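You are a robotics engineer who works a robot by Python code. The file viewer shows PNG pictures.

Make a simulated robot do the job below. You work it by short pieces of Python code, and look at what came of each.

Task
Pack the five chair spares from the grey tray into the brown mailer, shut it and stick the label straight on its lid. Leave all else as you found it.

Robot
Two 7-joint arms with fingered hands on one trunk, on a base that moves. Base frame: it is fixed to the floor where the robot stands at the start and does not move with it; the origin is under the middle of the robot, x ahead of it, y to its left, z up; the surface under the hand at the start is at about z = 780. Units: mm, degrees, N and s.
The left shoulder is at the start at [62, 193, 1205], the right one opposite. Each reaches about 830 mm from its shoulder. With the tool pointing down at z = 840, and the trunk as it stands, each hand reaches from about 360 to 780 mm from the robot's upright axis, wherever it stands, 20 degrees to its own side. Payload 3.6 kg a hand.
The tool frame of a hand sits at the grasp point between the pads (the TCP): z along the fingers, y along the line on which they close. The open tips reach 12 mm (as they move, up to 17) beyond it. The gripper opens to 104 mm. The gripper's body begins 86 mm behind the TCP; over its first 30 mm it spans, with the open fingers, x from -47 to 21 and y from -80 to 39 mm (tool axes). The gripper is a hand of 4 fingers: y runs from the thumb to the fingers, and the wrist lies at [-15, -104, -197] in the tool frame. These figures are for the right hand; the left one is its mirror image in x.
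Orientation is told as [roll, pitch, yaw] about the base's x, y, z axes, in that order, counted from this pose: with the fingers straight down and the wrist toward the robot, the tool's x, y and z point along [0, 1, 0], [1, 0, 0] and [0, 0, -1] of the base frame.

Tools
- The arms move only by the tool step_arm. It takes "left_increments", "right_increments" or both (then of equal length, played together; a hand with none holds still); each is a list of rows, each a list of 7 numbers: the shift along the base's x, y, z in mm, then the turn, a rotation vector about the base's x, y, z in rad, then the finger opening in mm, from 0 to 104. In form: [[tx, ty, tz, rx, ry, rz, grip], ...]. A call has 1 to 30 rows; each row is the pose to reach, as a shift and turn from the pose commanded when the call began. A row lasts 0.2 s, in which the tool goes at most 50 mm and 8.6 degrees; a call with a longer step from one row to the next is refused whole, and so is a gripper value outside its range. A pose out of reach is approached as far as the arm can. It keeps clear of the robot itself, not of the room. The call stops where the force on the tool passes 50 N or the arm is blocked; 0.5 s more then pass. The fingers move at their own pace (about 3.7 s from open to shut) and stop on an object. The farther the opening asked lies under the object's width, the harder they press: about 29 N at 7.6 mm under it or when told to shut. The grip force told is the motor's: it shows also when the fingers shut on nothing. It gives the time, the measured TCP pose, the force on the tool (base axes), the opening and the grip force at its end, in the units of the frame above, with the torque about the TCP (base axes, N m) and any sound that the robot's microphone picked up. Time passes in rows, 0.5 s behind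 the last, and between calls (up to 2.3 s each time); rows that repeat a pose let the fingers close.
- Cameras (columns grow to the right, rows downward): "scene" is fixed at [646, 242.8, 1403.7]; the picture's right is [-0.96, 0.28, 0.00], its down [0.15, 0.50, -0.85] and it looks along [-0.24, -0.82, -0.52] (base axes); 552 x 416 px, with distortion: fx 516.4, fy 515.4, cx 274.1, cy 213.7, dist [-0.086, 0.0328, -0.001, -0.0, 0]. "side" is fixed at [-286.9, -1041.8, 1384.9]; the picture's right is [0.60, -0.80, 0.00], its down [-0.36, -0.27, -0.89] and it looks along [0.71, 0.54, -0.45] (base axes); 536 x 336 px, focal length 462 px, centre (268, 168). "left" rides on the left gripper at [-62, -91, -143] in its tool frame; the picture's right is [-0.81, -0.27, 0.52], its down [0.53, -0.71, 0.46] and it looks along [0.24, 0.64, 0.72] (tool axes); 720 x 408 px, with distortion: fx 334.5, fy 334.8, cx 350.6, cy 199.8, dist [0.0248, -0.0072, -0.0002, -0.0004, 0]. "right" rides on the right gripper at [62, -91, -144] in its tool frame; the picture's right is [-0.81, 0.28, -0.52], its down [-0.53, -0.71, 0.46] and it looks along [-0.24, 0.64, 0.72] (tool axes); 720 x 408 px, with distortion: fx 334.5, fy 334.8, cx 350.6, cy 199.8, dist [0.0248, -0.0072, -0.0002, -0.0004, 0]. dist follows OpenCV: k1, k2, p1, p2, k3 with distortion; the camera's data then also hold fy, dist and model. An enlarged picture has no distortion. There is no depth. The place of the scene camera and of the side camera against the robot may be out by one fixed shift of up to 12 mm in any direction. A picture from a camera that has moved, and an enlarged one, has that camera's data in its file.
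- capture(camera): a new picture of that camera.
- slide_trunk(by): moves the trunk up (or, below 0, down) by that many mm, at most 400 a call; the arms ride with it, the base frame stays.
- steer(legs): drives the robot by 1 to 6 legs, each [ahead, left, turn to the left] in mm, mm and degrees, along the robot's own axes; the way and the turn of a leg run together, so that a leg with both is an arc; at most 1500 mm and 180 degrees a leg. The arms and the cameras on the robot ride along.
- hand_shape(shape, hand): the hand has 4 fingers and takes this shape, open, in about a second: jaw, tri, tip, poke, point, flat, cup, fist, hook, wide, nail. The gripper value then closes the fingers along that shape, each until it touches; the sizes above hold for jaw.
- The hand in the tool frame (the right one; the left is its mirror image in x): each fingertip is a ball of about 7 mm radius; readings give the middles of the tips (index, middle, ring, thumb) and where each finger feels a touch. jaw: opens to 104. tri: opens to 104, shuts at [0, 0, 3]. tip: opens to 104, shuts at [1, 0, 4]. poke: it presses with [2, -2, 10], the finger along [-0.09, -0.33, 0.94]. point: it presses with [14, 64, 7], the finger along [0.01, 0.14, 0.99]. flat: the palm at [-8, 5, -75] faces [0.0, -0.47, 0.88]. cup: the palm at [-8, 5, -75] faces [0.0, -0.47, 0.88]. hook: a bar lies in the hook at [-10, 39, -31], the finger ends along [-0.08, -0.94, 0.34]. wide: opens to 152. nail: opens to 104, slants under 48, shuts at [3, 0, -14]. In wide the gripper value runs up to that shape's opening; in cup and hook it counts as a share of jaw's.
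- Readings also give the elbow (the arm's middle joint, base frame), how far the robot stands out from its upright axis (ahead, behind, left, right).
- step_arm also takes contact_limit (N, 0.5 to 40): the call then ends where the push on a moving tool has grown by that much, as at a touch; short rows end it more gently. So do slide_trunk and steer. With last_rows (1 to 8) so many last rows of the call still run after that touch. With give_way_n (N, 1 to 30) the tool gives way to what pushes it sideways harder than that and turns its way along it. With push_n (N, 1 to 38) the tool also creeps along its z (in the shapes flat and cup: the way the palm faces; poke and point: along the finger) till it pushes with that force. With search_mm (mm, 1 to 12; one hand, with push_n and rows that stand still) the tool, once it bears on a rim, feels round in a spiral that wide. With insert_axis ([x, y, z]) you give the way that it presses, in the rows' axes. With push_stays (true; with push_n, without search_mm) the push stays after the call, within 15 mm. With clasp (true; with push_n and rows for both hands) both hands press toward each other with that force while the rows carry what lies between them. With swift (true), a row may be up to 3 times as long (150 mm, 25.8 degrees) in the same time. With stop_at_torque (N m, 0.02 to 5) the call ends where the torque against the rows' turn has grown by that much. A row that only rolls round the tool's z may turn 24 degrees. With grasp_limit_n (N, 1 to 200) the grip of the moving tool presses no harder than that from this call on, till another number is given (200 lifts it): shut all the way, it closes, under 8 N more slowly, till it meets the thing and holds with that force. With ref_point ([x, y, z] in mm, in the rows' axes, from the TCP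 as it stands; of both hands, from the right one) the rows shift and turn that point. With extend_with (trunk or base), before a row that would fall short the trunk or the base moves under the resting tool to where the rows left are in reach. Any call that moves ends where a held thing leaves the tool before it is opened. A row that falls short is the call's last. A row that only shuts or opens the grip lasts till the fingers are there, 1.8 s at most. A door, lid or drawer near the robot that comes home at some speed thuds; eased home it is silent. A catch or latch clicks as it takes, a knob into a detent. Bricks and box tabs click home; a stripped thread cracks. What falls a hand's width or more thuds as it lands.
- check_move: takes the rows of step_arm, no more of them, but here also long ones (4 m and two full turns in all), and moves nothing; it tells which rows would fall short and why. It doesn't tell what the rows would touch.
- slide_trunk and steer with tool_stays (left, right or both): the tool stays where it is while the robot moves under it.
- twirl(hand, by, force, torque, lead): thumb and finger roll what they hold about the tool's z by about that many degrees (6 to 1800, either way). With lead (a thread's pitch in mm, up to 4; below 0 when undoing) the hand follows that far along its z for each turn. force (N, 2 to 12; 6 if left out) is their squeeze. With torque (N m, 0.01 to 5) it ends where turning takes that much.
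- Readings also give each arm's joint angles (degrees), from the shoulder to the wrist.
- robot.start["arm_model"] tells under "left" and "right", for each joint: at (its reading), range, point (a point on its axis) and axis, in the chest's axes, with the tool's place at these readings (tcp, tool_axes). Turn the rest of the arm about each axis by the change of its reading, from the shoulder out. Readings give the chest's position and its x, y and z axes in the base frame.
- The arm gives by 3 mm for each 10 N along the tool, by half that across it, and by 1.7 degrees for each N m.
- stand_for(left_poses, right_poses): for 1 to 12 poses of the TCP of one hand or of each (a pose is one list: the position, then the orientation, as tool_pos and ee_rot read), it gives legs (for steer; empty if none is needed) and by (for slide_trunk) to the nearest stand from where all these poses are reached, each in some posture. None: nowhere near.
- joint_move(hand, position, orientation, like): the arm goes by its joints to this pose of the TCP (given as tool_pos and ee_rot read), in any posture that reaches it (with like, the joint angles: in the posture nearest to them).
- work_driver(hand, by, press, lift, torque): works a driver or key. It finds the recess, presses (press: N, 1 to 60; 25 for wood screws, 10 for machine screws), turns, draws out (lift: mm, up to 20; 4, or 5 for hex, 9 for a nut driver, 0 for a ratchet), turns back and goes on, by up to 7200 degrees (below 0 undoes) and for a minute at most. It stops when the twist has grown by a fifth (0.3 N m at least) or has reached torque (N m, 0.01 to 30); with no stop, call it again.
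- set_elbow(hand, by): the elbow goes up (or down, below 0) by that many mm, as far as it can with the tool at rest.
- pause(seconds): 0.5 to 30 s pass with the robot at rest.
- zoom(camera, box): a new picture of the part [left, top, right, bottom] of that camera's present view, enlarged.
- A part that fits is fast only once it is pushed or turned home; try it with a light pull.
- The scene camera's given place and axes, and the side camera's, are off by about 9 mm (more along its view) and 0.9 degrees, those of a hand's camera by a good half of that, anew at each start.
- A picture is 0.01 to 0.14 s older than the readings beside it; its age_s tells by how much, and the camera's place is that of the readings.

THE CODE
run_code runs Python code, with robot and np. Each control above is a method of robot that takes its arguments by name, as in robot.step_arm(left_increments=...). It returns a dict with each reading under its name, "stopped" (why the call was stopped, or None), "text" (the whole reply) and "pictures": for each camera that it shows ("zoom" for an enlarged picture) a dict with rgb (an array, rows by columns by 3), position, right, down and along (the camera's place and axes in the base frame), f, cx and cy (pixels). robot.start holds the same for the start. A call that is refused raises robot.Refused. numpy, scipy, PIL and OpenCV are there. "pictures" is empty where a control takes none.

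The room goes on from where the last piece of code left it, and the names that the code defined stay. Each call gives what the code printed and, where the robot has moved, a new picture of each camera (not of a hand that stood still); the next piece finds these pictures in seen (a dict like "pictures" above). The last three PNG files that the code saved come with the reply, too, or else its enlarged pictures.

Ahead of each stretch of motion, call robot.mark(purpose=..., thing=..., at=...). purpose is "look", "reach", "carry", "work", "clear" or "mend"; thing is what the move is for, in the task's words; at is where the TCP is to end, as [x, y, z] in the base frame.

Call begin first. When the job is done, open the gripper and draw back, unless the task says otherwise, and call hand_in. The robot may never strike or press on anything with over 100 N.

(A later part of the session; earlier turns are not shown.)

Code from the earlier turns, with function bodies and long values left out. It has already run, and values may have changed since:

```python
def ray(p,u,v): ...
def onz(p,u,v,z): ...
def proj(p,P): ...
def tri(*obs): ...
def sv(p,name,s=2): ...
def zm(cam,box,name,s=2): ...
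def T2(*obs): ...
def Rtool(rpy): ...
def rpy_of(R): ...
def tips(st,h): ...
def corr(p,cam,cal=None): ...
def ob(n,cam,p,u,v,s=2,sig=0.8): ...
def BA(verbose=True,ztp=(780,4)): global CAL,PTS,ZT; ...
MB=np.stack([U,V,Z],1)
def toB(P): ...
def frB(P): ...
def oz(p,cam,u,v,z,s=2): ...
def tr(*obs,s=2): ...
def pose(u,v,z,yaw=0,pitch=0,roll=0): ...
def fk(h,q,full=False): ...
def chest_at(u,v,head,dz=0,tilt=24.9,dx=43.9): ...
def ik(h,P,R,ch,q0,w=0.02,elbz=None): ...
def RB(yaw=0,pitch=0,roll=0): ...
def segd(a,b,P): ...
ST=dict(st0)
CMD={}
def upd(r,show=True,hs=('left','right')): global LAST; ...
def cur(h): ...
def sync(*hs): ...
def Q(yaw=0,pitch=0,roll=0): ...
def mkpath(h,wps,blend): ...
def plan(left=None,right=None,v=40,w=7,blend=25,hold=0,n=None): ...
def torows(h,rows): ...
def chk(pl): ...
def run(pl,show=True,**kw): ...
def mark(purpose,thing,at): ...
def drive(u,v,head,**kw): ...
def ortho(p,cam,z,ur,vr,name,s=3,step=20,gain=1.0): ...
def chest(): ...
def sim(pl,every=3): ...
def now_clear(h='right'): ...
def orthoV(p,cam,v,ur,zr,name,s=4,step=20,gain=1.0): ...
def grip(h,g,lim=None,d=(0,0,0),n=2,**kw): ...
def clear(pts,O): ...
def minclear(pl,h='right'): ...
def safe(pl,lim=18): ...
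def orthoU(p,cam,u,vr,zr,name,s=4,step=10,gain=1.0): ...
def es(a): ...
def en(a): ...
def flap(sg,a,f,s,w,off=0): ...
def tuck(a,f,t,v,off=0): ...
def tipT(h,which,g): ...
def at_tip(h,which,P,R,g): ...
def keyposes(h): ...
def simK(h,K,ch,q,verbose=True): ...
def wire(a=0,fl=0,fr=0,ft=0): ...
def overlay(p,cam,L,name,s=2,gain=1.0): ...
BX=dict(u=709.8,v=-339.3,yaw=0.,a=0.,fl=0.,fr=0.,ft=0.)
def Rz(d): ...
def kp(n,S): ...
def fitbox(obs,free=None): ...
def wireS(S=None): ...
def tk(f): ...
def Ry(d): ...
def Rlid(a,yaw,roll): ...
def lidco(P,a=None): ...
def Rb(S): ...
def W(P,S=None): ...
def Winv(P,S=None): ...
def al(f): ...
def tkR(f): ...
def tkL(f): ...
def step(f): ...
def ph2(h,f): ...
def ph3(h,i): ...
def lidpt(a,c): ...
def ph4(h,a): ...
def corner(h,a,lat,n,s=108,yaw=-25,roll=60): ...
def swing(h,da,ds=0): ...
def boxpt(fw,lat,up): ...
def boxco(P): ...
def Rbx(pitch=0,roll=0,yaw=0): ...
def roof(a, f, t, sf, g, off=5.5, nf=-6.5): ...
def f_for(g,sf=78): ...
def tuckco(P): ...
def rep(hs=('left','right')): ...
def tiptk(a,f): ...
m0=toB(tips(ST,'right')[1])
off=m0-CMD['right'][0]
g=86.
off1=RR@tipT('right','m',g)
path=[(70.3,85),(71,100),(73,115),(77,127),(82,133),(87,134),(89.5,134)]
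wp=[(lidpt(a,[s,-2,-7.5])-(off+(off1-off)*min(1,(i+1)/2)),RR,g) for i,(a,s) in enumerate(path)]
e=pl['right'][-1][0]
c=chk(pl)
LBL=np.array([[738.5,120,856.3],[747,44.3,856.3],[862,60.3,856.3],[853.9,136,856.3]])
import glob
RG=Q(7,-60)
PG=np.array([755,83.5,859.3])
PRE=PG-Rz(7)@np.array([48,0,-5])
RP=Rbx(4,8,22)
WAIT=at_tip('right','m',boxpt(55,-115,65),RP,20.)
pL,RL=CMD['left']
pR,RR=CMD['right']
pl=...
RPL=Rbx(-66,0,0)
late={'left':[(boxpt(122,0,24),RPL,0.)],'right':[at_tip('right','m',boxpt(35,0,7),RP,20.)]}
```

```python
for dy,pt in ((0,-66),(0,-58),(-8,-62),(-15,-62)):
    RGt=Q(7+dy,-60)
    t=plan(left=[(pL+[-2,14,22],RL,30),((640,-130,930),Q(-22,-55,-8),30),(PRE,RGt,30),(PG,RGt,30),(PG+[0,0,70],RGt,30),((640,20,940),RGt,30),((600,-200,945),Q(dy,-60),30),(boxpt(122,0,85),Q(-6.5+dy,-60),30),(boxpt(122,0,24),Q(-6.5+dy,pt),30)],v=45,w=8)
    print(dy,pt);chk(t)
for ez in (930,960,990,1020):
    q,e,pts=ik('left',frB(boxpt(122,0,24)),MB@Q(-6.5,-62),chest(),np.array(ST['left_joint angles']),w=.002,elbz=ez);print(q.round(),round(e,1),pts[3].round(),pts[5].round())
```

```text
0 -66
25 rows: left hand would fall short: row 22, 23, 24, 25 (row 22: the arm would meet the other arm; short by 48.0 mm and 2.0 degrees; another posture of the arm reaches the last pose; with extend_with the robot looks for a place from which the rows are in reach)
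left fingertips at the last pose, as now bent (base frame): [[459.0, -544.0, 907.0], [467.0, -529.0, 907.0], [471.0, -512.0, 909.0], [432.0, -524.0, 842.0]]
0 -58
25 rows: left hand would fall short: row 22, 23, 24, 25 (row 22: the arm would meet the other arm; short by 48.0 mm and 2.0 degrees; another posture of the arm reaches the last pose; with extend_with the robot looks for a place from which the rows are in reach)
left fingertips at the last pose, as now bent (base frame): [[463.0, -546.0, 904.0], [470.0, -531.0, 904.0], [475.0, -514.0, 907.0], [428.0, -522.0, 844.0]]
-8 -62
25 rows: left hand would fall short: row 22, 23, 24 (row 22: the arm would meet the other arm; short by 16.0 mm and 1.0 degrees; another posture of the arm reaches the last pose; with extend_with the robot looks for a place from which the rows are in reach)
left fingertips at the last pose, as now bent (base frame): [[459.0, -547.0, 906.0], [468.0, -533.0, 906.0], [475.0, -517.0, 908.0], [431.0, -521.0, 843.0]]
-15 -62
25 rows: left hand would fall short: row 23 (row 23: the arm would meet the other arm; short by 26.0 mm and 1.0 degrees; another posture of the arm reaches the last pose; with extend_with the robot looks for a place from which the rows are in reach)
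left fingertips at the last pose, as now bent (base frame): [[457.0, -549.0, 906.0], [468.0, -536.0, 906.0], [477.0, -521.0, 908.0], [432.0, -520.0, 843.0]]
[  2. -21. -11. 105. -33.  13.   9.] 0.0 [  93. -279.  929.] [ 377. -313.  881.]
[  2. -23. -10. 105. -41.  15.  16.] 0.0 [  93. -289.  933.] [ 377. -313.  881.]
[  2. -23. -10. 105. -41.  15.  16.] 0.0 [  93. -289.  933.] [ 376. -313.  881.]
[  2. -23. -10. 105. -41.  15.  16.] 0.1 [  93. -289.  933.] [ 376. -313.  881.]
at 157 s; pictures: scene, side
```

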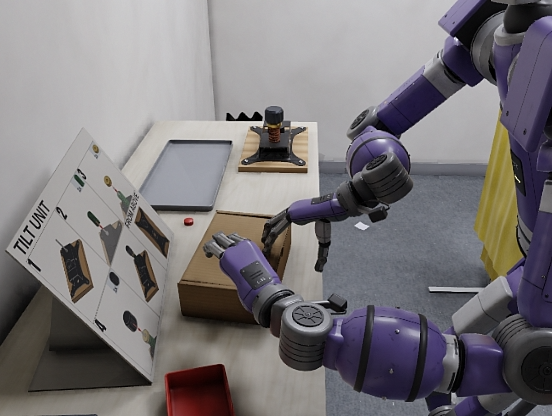

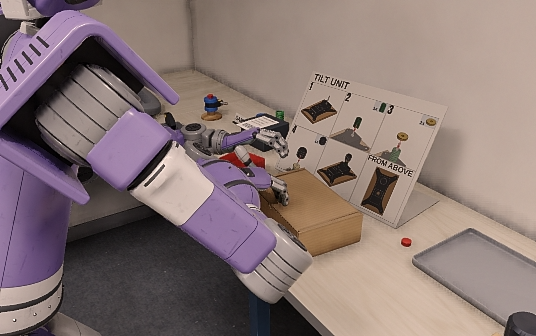

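```python
PRS=at_tip('right','m',boxpt(35,0,7),RP,20.)
for dy,pt in ((0,-66),(0,-60),(0,-75)):
    RGt=Q(7+dy,-60)
    t=plan(left=[(pL+[-2,14,22],RL,30),((640,-130,930),Q(-22,-55,-8),30),(PRE,RGt,30),(PG,RGt,0),(PG+[0,0,70],RGt,0),((640,20,940),RGt,0),((600,-200,945),Q(dy,-60),0),(boxpt(122,0,85),Q(-6.5+dy,-60),0),(boxpt(122,0,24),Q(-6.5+dy,pt),0),(None,)],
           right=[(pR+[0,0,22],RR,20),(pR+[35,-25,55],Rbx(-8,8,6),20)]+[WAIT]*7+[PRS],v=48,w=8)
    print(dy,pt);chk(t)
```

```text
0 -66
27 rows: every row is in reach
left fingertips at the last pose, as now bent (base frame): [[459.0, -544.0, 907.0], [467.0, -529.0, 907.0], [471.0, -512.0, 909.0], [432.0, -524.0, 842.0]]
right fingertips at the last pose, as now bent (base frame): [[557.0, -555.0, 860.0], [556.0, -572.0, 859.0], [556.0, -588.0, 859.0], [456.0, -554.0, 868.0]]
0 -60
27 rows: every row is in reach
left fingertips at the last pose, as now bent (base frame): [[462.0, -545.0, 905.0], [469.0, -530.0, 905.0], [474.0, -514.0, 908.0], [429.0, -523.0, 843.0]]
right fingertips at the last pose, as now bent (base frame): [[557.0, -555.0, 860.0], [556.0, -572.0, 859.0], [556.0, -588.0, 859.0], [456.0, -554.0, 868.0]]
0 -75
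27 rows: every row is in reach
left fingertips at the last pose, as now bent (base frame): [[455.0, -542.0, 909.0], [462.0, -527.0, 909.0], [466.0, -510.0, 911.0], [437.0, -527.0, 840.0]]
right fingertips at the last pose, as now bent (base frame): [[557.0, -555.0, 860.0], [556.0, -572.0, 859.0], [556.0, -588.0, 859.0], [456.0, -554.0, 868.0]]
at 157 s; pictures: scene, side
```

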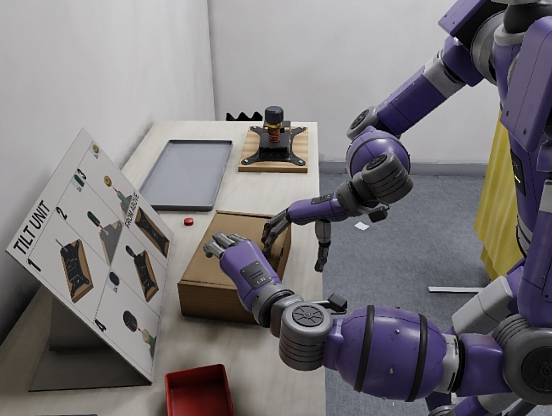

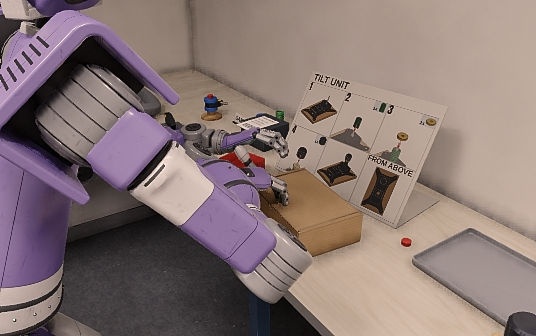

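```python
PRE=PG-Rz(7)@np.array([48,0,-9])
pl=plan(left=[(pL+[-2,14,22],RL,30),((640,-130,930),Q(-22,-55,-8),30),((672,45,895),Q(3,-59),30),(PRE,RG,30)],
        right=[(pR+[0,0,22],RR,20),(pR+[35,-25,55],Rbx(-8,8,6),20),(WAIT[0]+[-14,14,0],Rbx(2,8,19),20),WAIT],v=36,w=6)
mark('reach','label',PRE)
r=run(pl)
pl_=robot.capture(camera='left')['pictures']['left']; pr_=robot.capture(camera='right')['pictures']['right'];ps=zm('scene',[150,170,330,335],'s.png');pd=zm('side',[205,90,295,160],'d.png')
overlay(pl_,'left',[list(LBL)+[LBL[0]]],'l.png',2,1.3)
```

```text
left [706.6  78.4 863.1] [  0.3 -60.5   7. ] F [0.2 0.3 0.5] w 29.3 g 0.0 elb [245. -95. 909.] q [  32.   10.   31.   77.  114.  -27. -108.]
right [ 631.9 -469.5  925.9] [ 9.8  4.3 15.4] F [-0.1 -0.1  0.3] w 19.0 g 0.1 elb [ 374. -764. 1089.] q [ 80.  48. -61. 112.  54. -69.  46.]
  > left joints allow a turn about the tool's z of: [320.0, -320.0]
  > right joints allow a turn about the tool's z of: [140.0, -180.0]
at 160 s; pictures: scene, right, left, side, s.png, d.png, l.png
```

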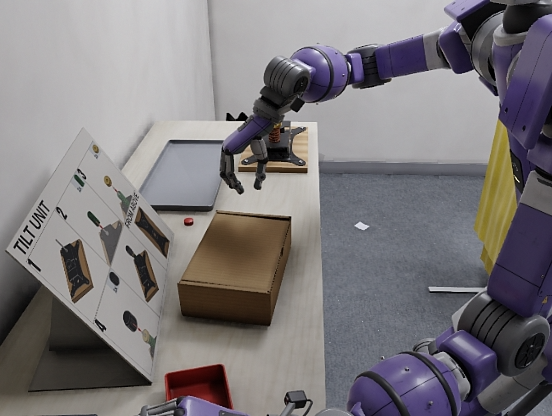

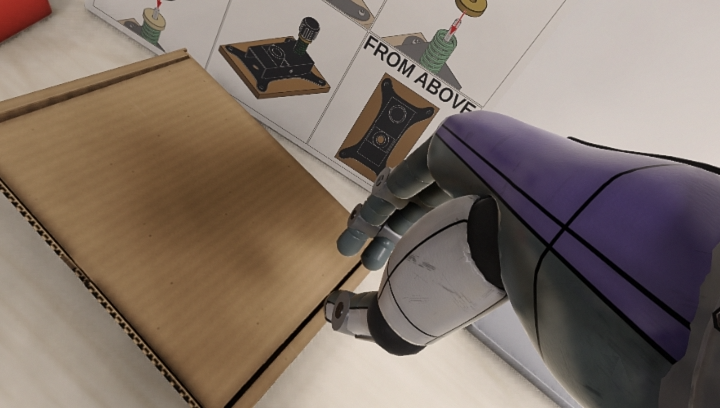

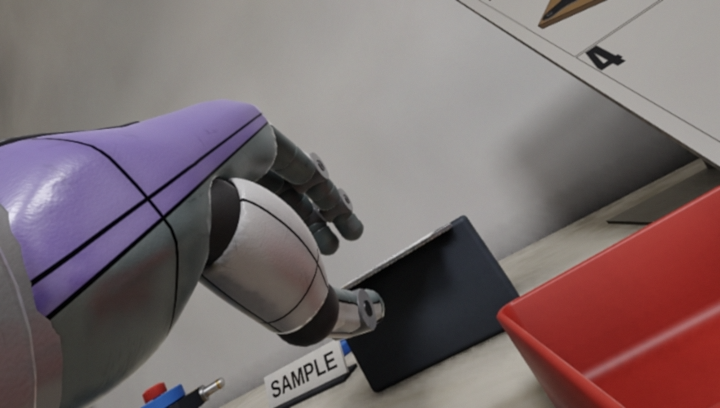

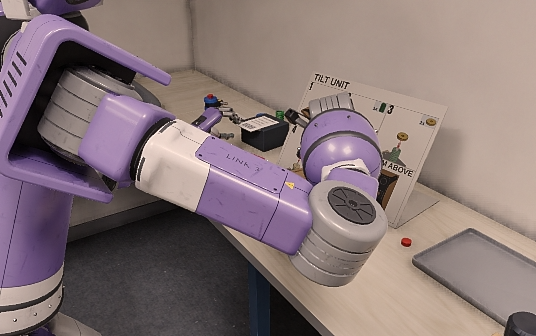

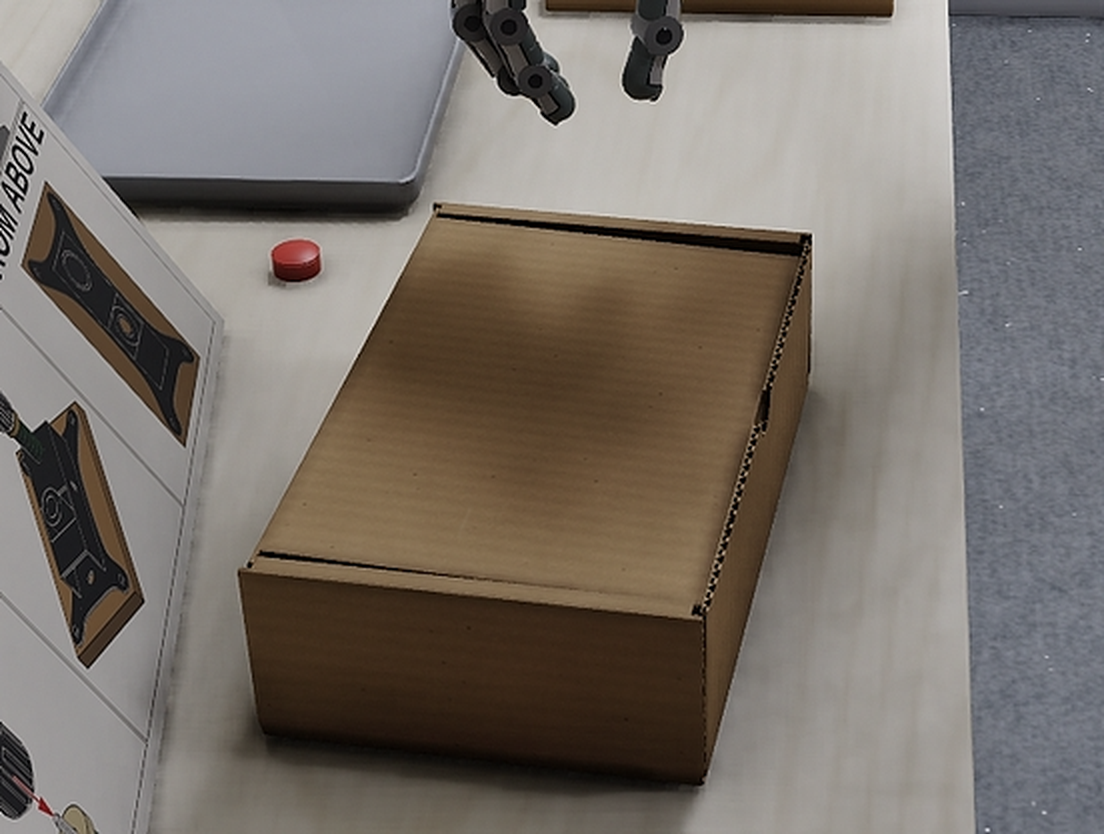

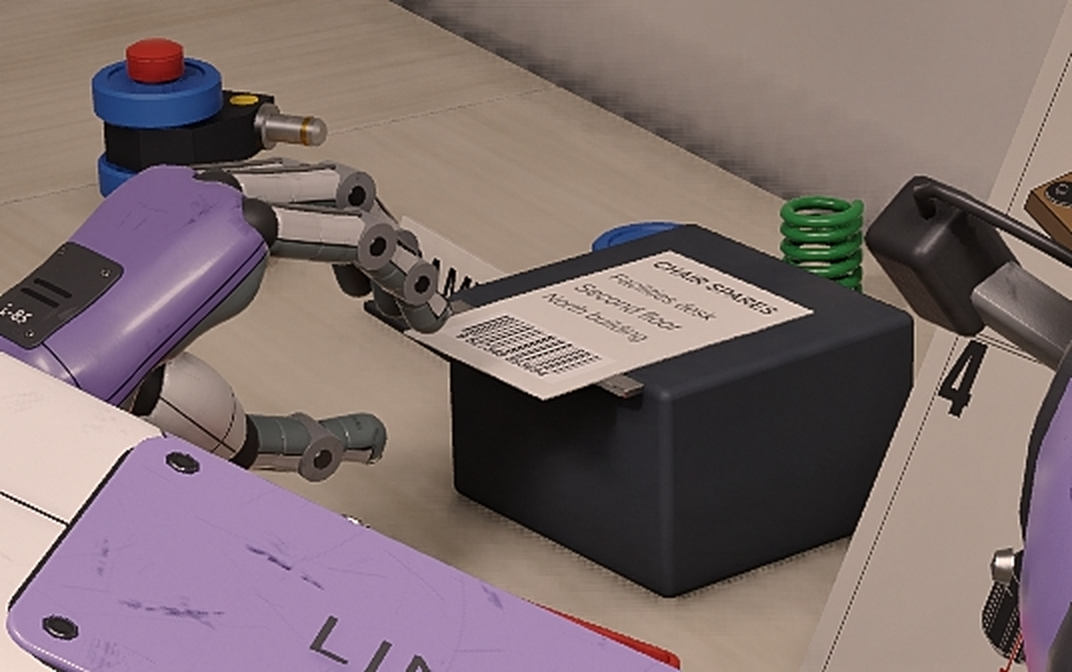

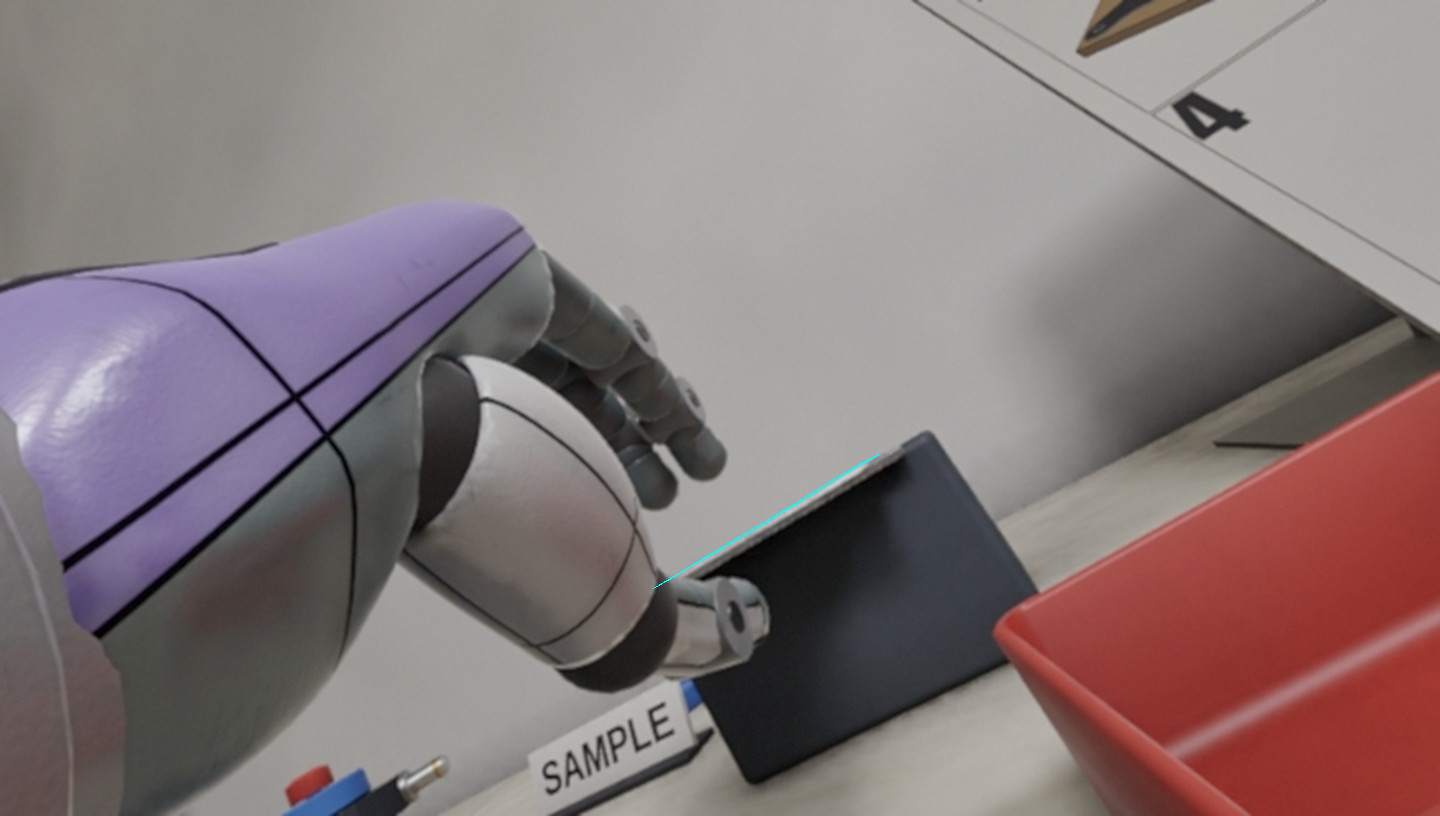

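```python
pz=zm('left',[300,190,500,330],'l.png',1.6)
T=[toB(t) for t in tips(ST,'left')];print(np.round(T,1), toB(corr(pl_,'left')['position']).round(1), CMD['left'][0])
cr=lambda t:[[t+[-7,0,0],t+[7,0,0]],[t+[0,0,-7],t+[0,0,7]]]
overlay(pd,'side',[list(LBL)+[LBL[0]]]+cr(T[0])+cr(T[3]),'d.png',2,1.3)
print(oz(pl_,'left',997,628,820))
fitbox([(ps,'scene',2,dict(BLT=(238,572),BRT=(434,203),BLB=(262,732),FLT=(706,618),FRT=(811,235),FLB=(704,783)))],free=['u','v','yaw'])
```

```text
[[720.8  74.4 879.2]
 [719.2  90.6 880.9]
 [714.4 108.  883.2]
 [698.3  77.9 841.6]] [550.7  -2.5 855. ] [707.36  77.65 868.3 ]
[677.27  22.5  820.  ]
{'u': 718.0, 'v': -367.2, 'yaw': -6.6, 'a': 90, 'fl': 95.5, 'fr': 97.5, 'ft': 90, 'z': 0.0, 'rx': 0.0, 'ry': 0.0}
{'scene:BLT': 1.0, 'scene:BRT': 0.2, 'scene:BLB': 0.3, 'scene:FLT': 1.1, 'scene:FRT': 0.6, 'scene:FLB': 0.6}
at 160 s; pictures: l.png, d.png
```

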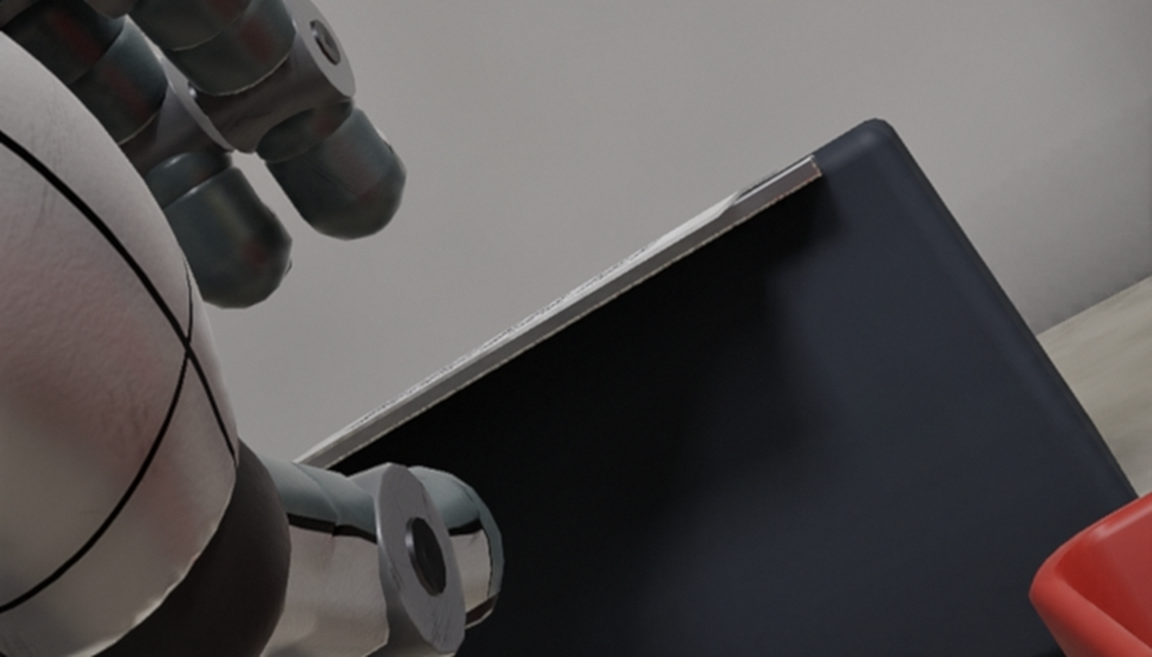

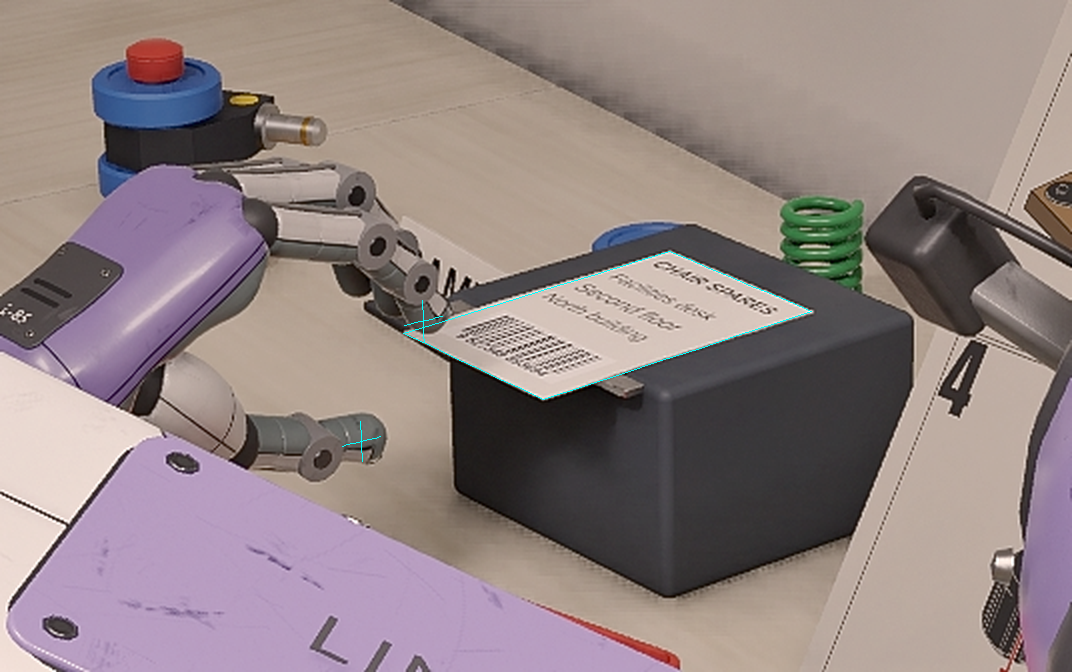

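```python
pb=zm('scene',[140,340,340,416],'s.png',2)
C=toB(corr(pl_,'left')['position']);C2=C+[48,6,-5]
overlay(pb,'scene',cr(C)+cr(C2)+[[C,[C[0],C[1],820]],[C2,[C2[0],C2[1],820]]],'s.png',2,1.3)
```

```text
at 160 s; pictures: s.png
```

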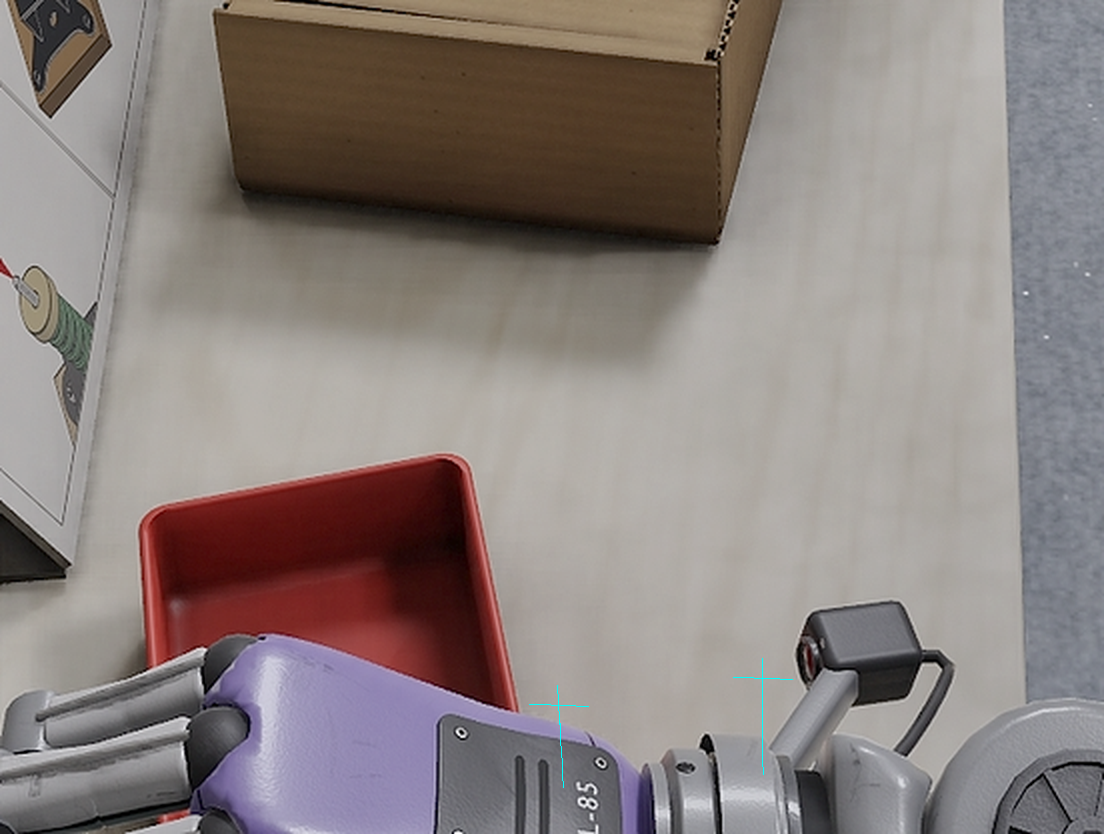

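```python
sync('left');PG=np.array([754,83.0,858.0])
mark('reach','label',PG)
r=run(plan(left=[(PG-Rz(7)@np.array([22,0,0]),RG,18),(PG,RG,18)],v=10,blend=8))
T=[toB(t) for t in tips(ST,'left')];print(np.round(T,1))
pz=zm('left',[280,190,480,330],'l.png',1.6);pd=zm('side',[205,90,295,160],'d.png')
```

```text
left [755.6  81.8 859.3] [ -0.5 -59.9   7.2] F [ 0.  -0.7 -0.6] w 17.4 g 0.0 elb [297. -90. 925.] q [  43.   11.   32.   63.  114.  -30. -114.]
  > left joints allow a turn about the tool's z of: [330.0, -320.0]
[[767.3  76.9 870.8]
 [765.9  94.  870.2]
 [760.9 110.8 874.3]
 [750.3  81.  843. ]]
at 162 s; pictures: scene, left, side, l.png, d.png
```

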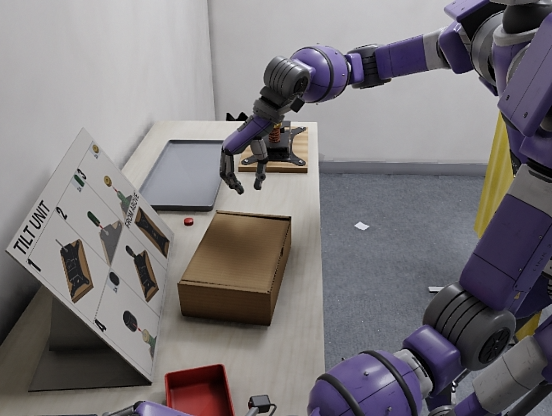

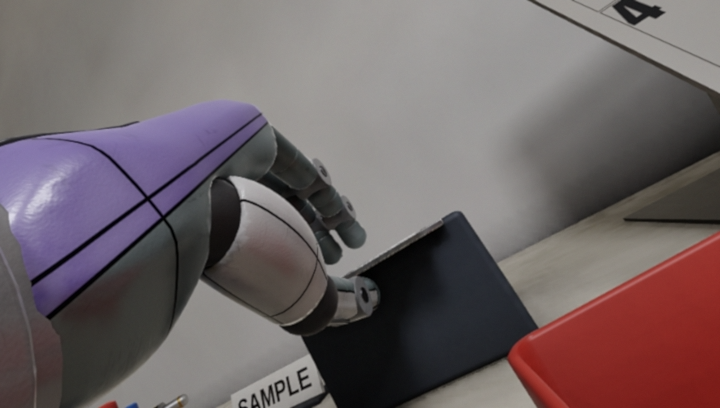

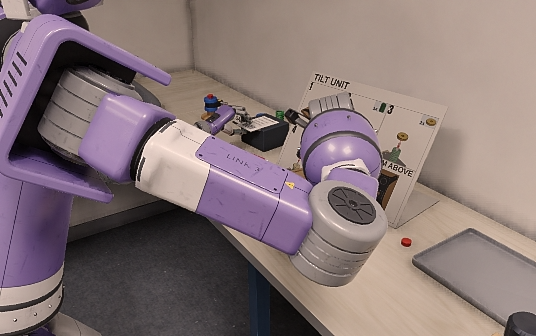

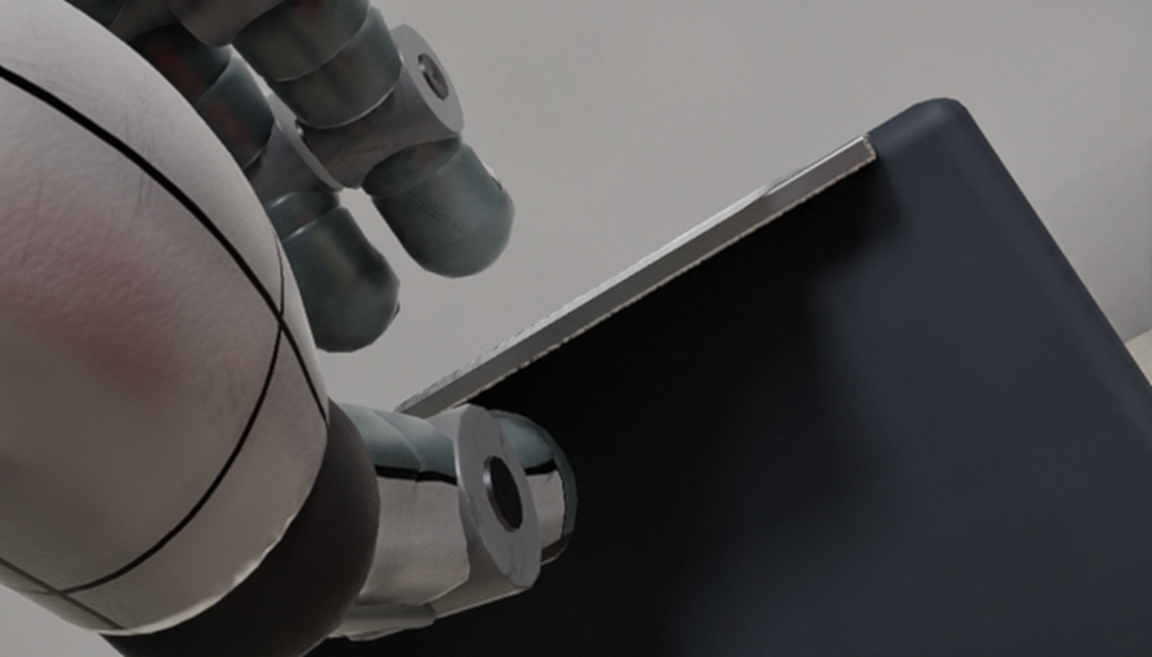

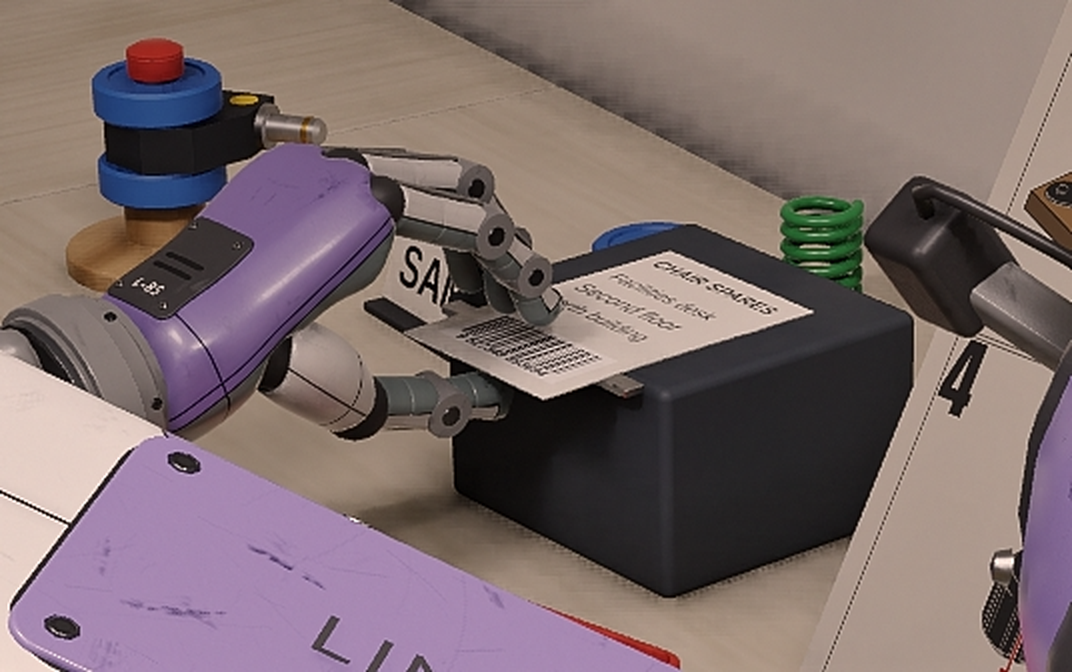

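```python
sync('left')
r=grip('left',0,lim=8,d=(0,0,-1.5),n=4)
T=[toB(t) for t in tips(ST,'left')];print(np.round(T,1),ST['left_fingertips'])
pz=zm('left',[280,190,480,330],'l.png',1.6);pd=zm('side',[205,90,295,160],'d.png')
```

```text
left [755.4  81.9 859.8] [ -0.2 -60.2   7. ] F [0.8 0.9 3.9] w 0.0 g 8.2 elb [298. -89. 926.] q [  43.   11.   32.   63.  114.  -30. -115.]
  > left_mean force: [-0.93, 0.21, 1.93]
  > left_touch: [[-6.4, 1.0, 6.3], [12.2, 1.4, 7.7], [28.3, -0.2, 3.0], [-1.5, -3.6, -5.1]]
  > right_mean force: [-0.03, 0.33, 0.12]
  > left joints allow a turn about the tool's z of: [330.0, -320.0]
[[763.2  76.8 862.9]
 [760.3  94.7 863.4]
 [755.4 109.6 863.2]
 [754.7  82.1 851.5]] [[-6.0, 6.2, 4.6], [12.1, 6.3, 3.7], [27.5, 4.6, 1.1], [0.3, -7.6, 3.5]]
at 163 s; pictures: scene, left, side, l.png, d.png
```

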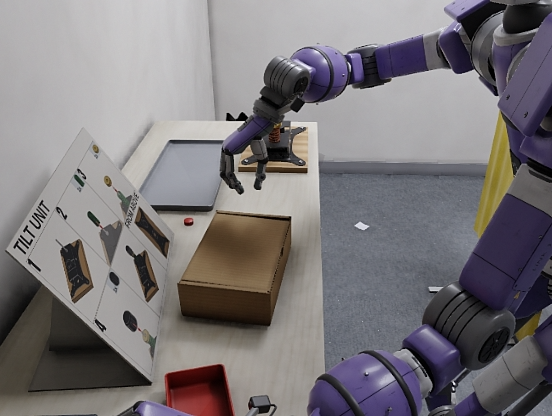

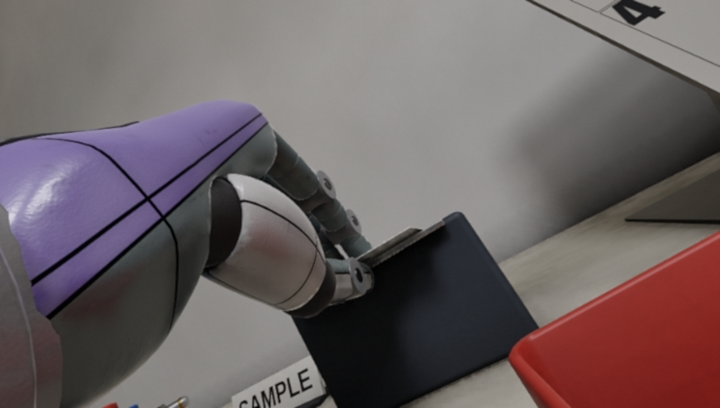

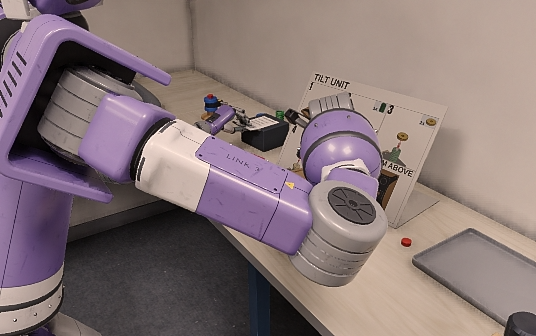

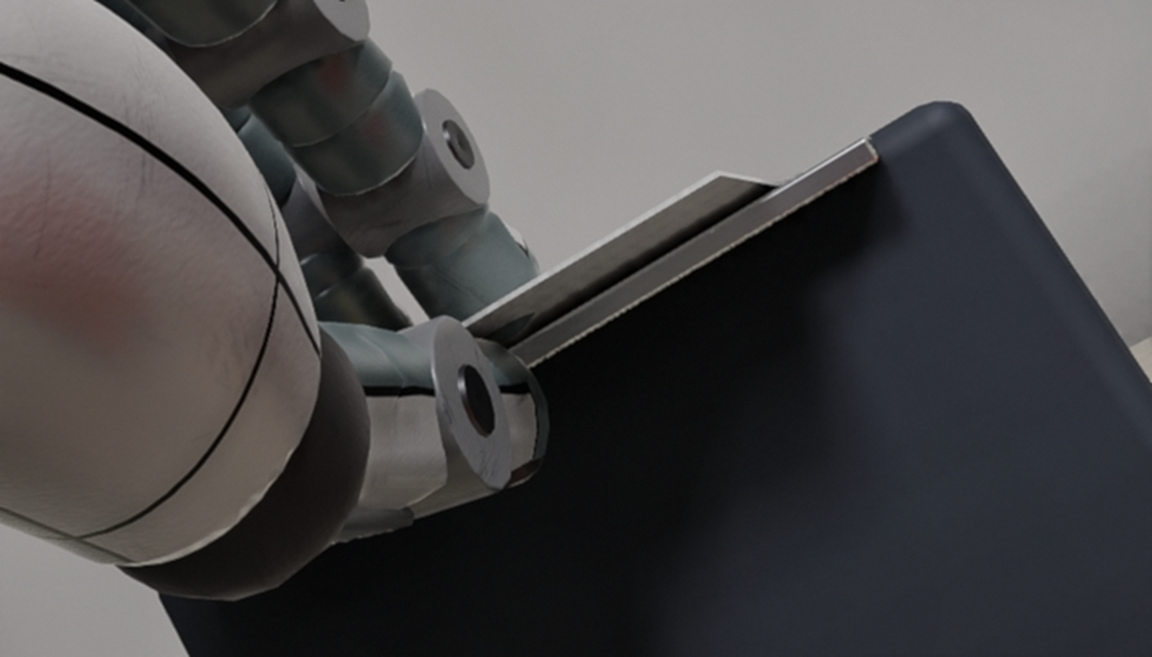

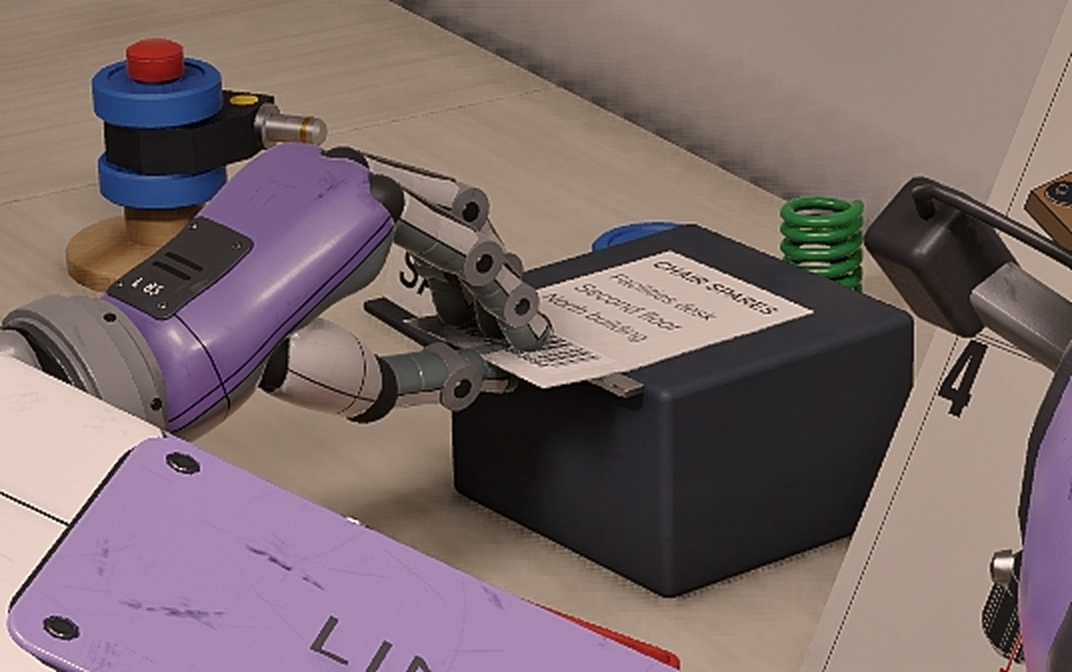

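```python
sync('left');P0,R0=CMD['left'];GRASP=(P0.copy(),R0.copy())
e=P0+Rz(7)@np.array([17,0,56])
mark('work','label (peel it off the dispenser)',e)
r=run(plan(left=[(e,R0,0)],v=5),contact_limit=8)
print(ST['left_fingertips'])
pz=zm('left',[240,150,540,390],'l.png',1.6);pd=zm('side',[205,80,295,160],'d.png')
```

```text
left [771.5  84.7 913.7] [ -0.6 -59.9   7.2] F [ 0.6 -0.6  0.2] w 0.1 g 7.8 elb [293. -58. 934.] q [ 42.  18.  22.  71. 109. -20. -98.]
  > left_touch: [[-6.1, 2.0, 2.6], [11.1, 0.0, 5.1], -, [-0.2, 0.5, 2.7]]
  > left joints allow a turn about the tool's z of: [310.0, -330.0]
[[-5.5, 6.2, 3.1], [11.4, 5.1, 3.7], [27.7, 1.0, 0.1], [-0.1, -5.9, 1.8]]
at 166 s; pictures: scene, left, side, l.png, d.png
```

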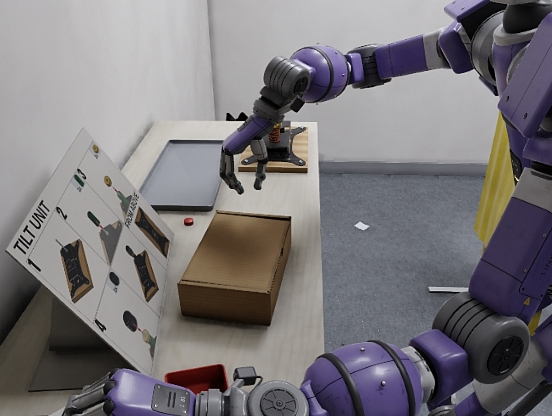

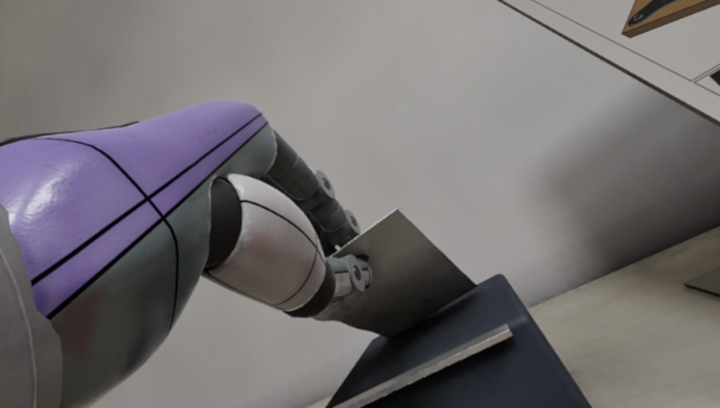

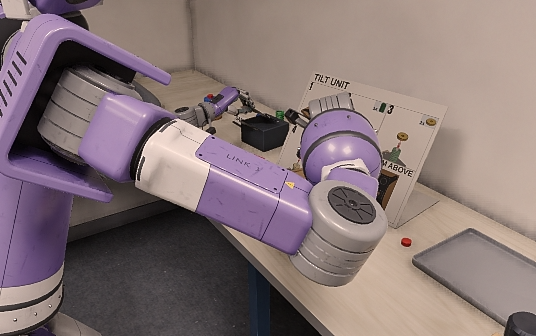

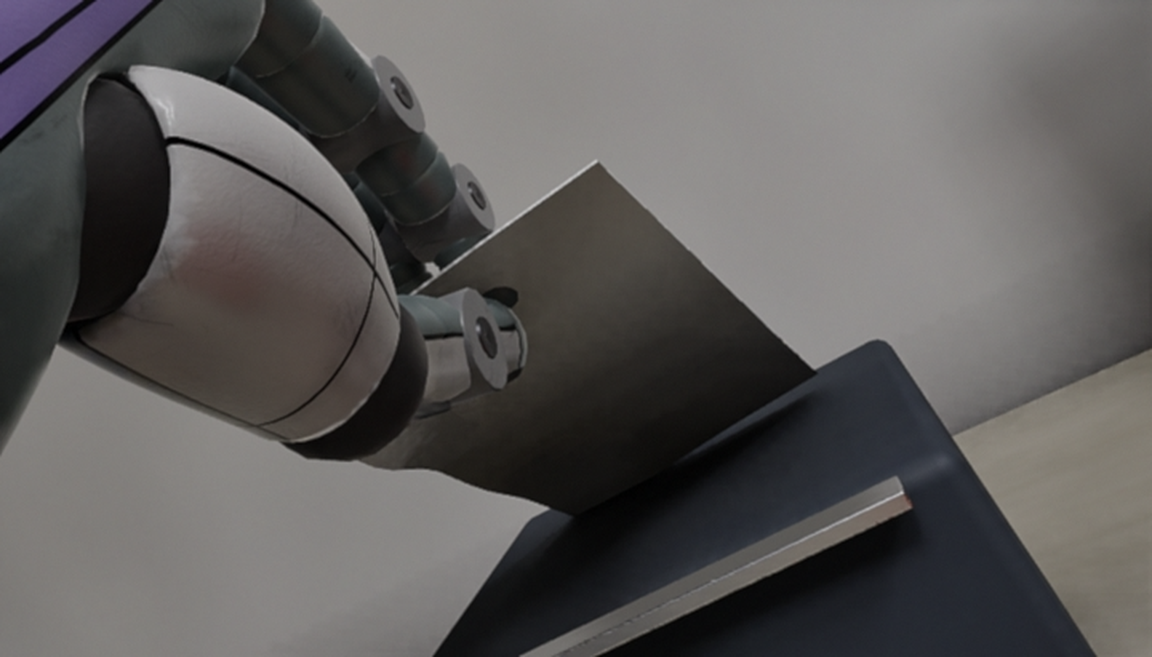

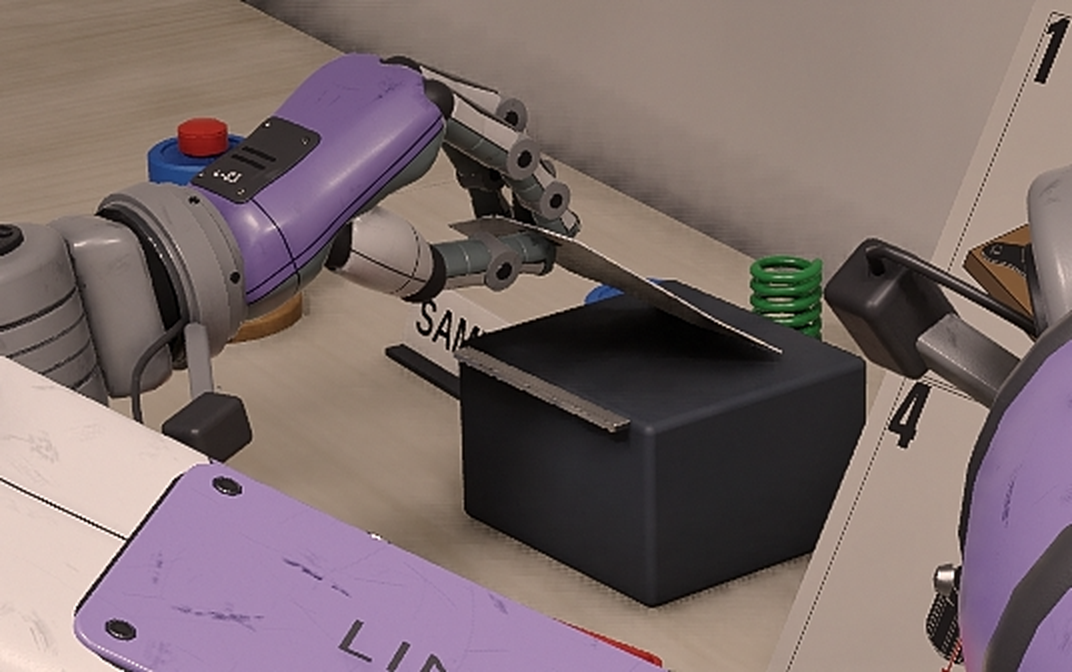

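```python
print(oz(pd,'side',781,352,856.3))
print('FR',tr((pz,'left',598*2/1.6,161*2/1.6),(pd,'side',576,240)))
pd2=zm('side',[235,100,285,132],'d.png');pb=zm('scene',[0,340,160,416],'s.png',2)
```

```text
[865.67  63.43 856.3 ]
FR (array([765.31,  47.34, 925.2 ]), [1.0, 1.0])
at 166 s; pictures: d.png, s.png
```

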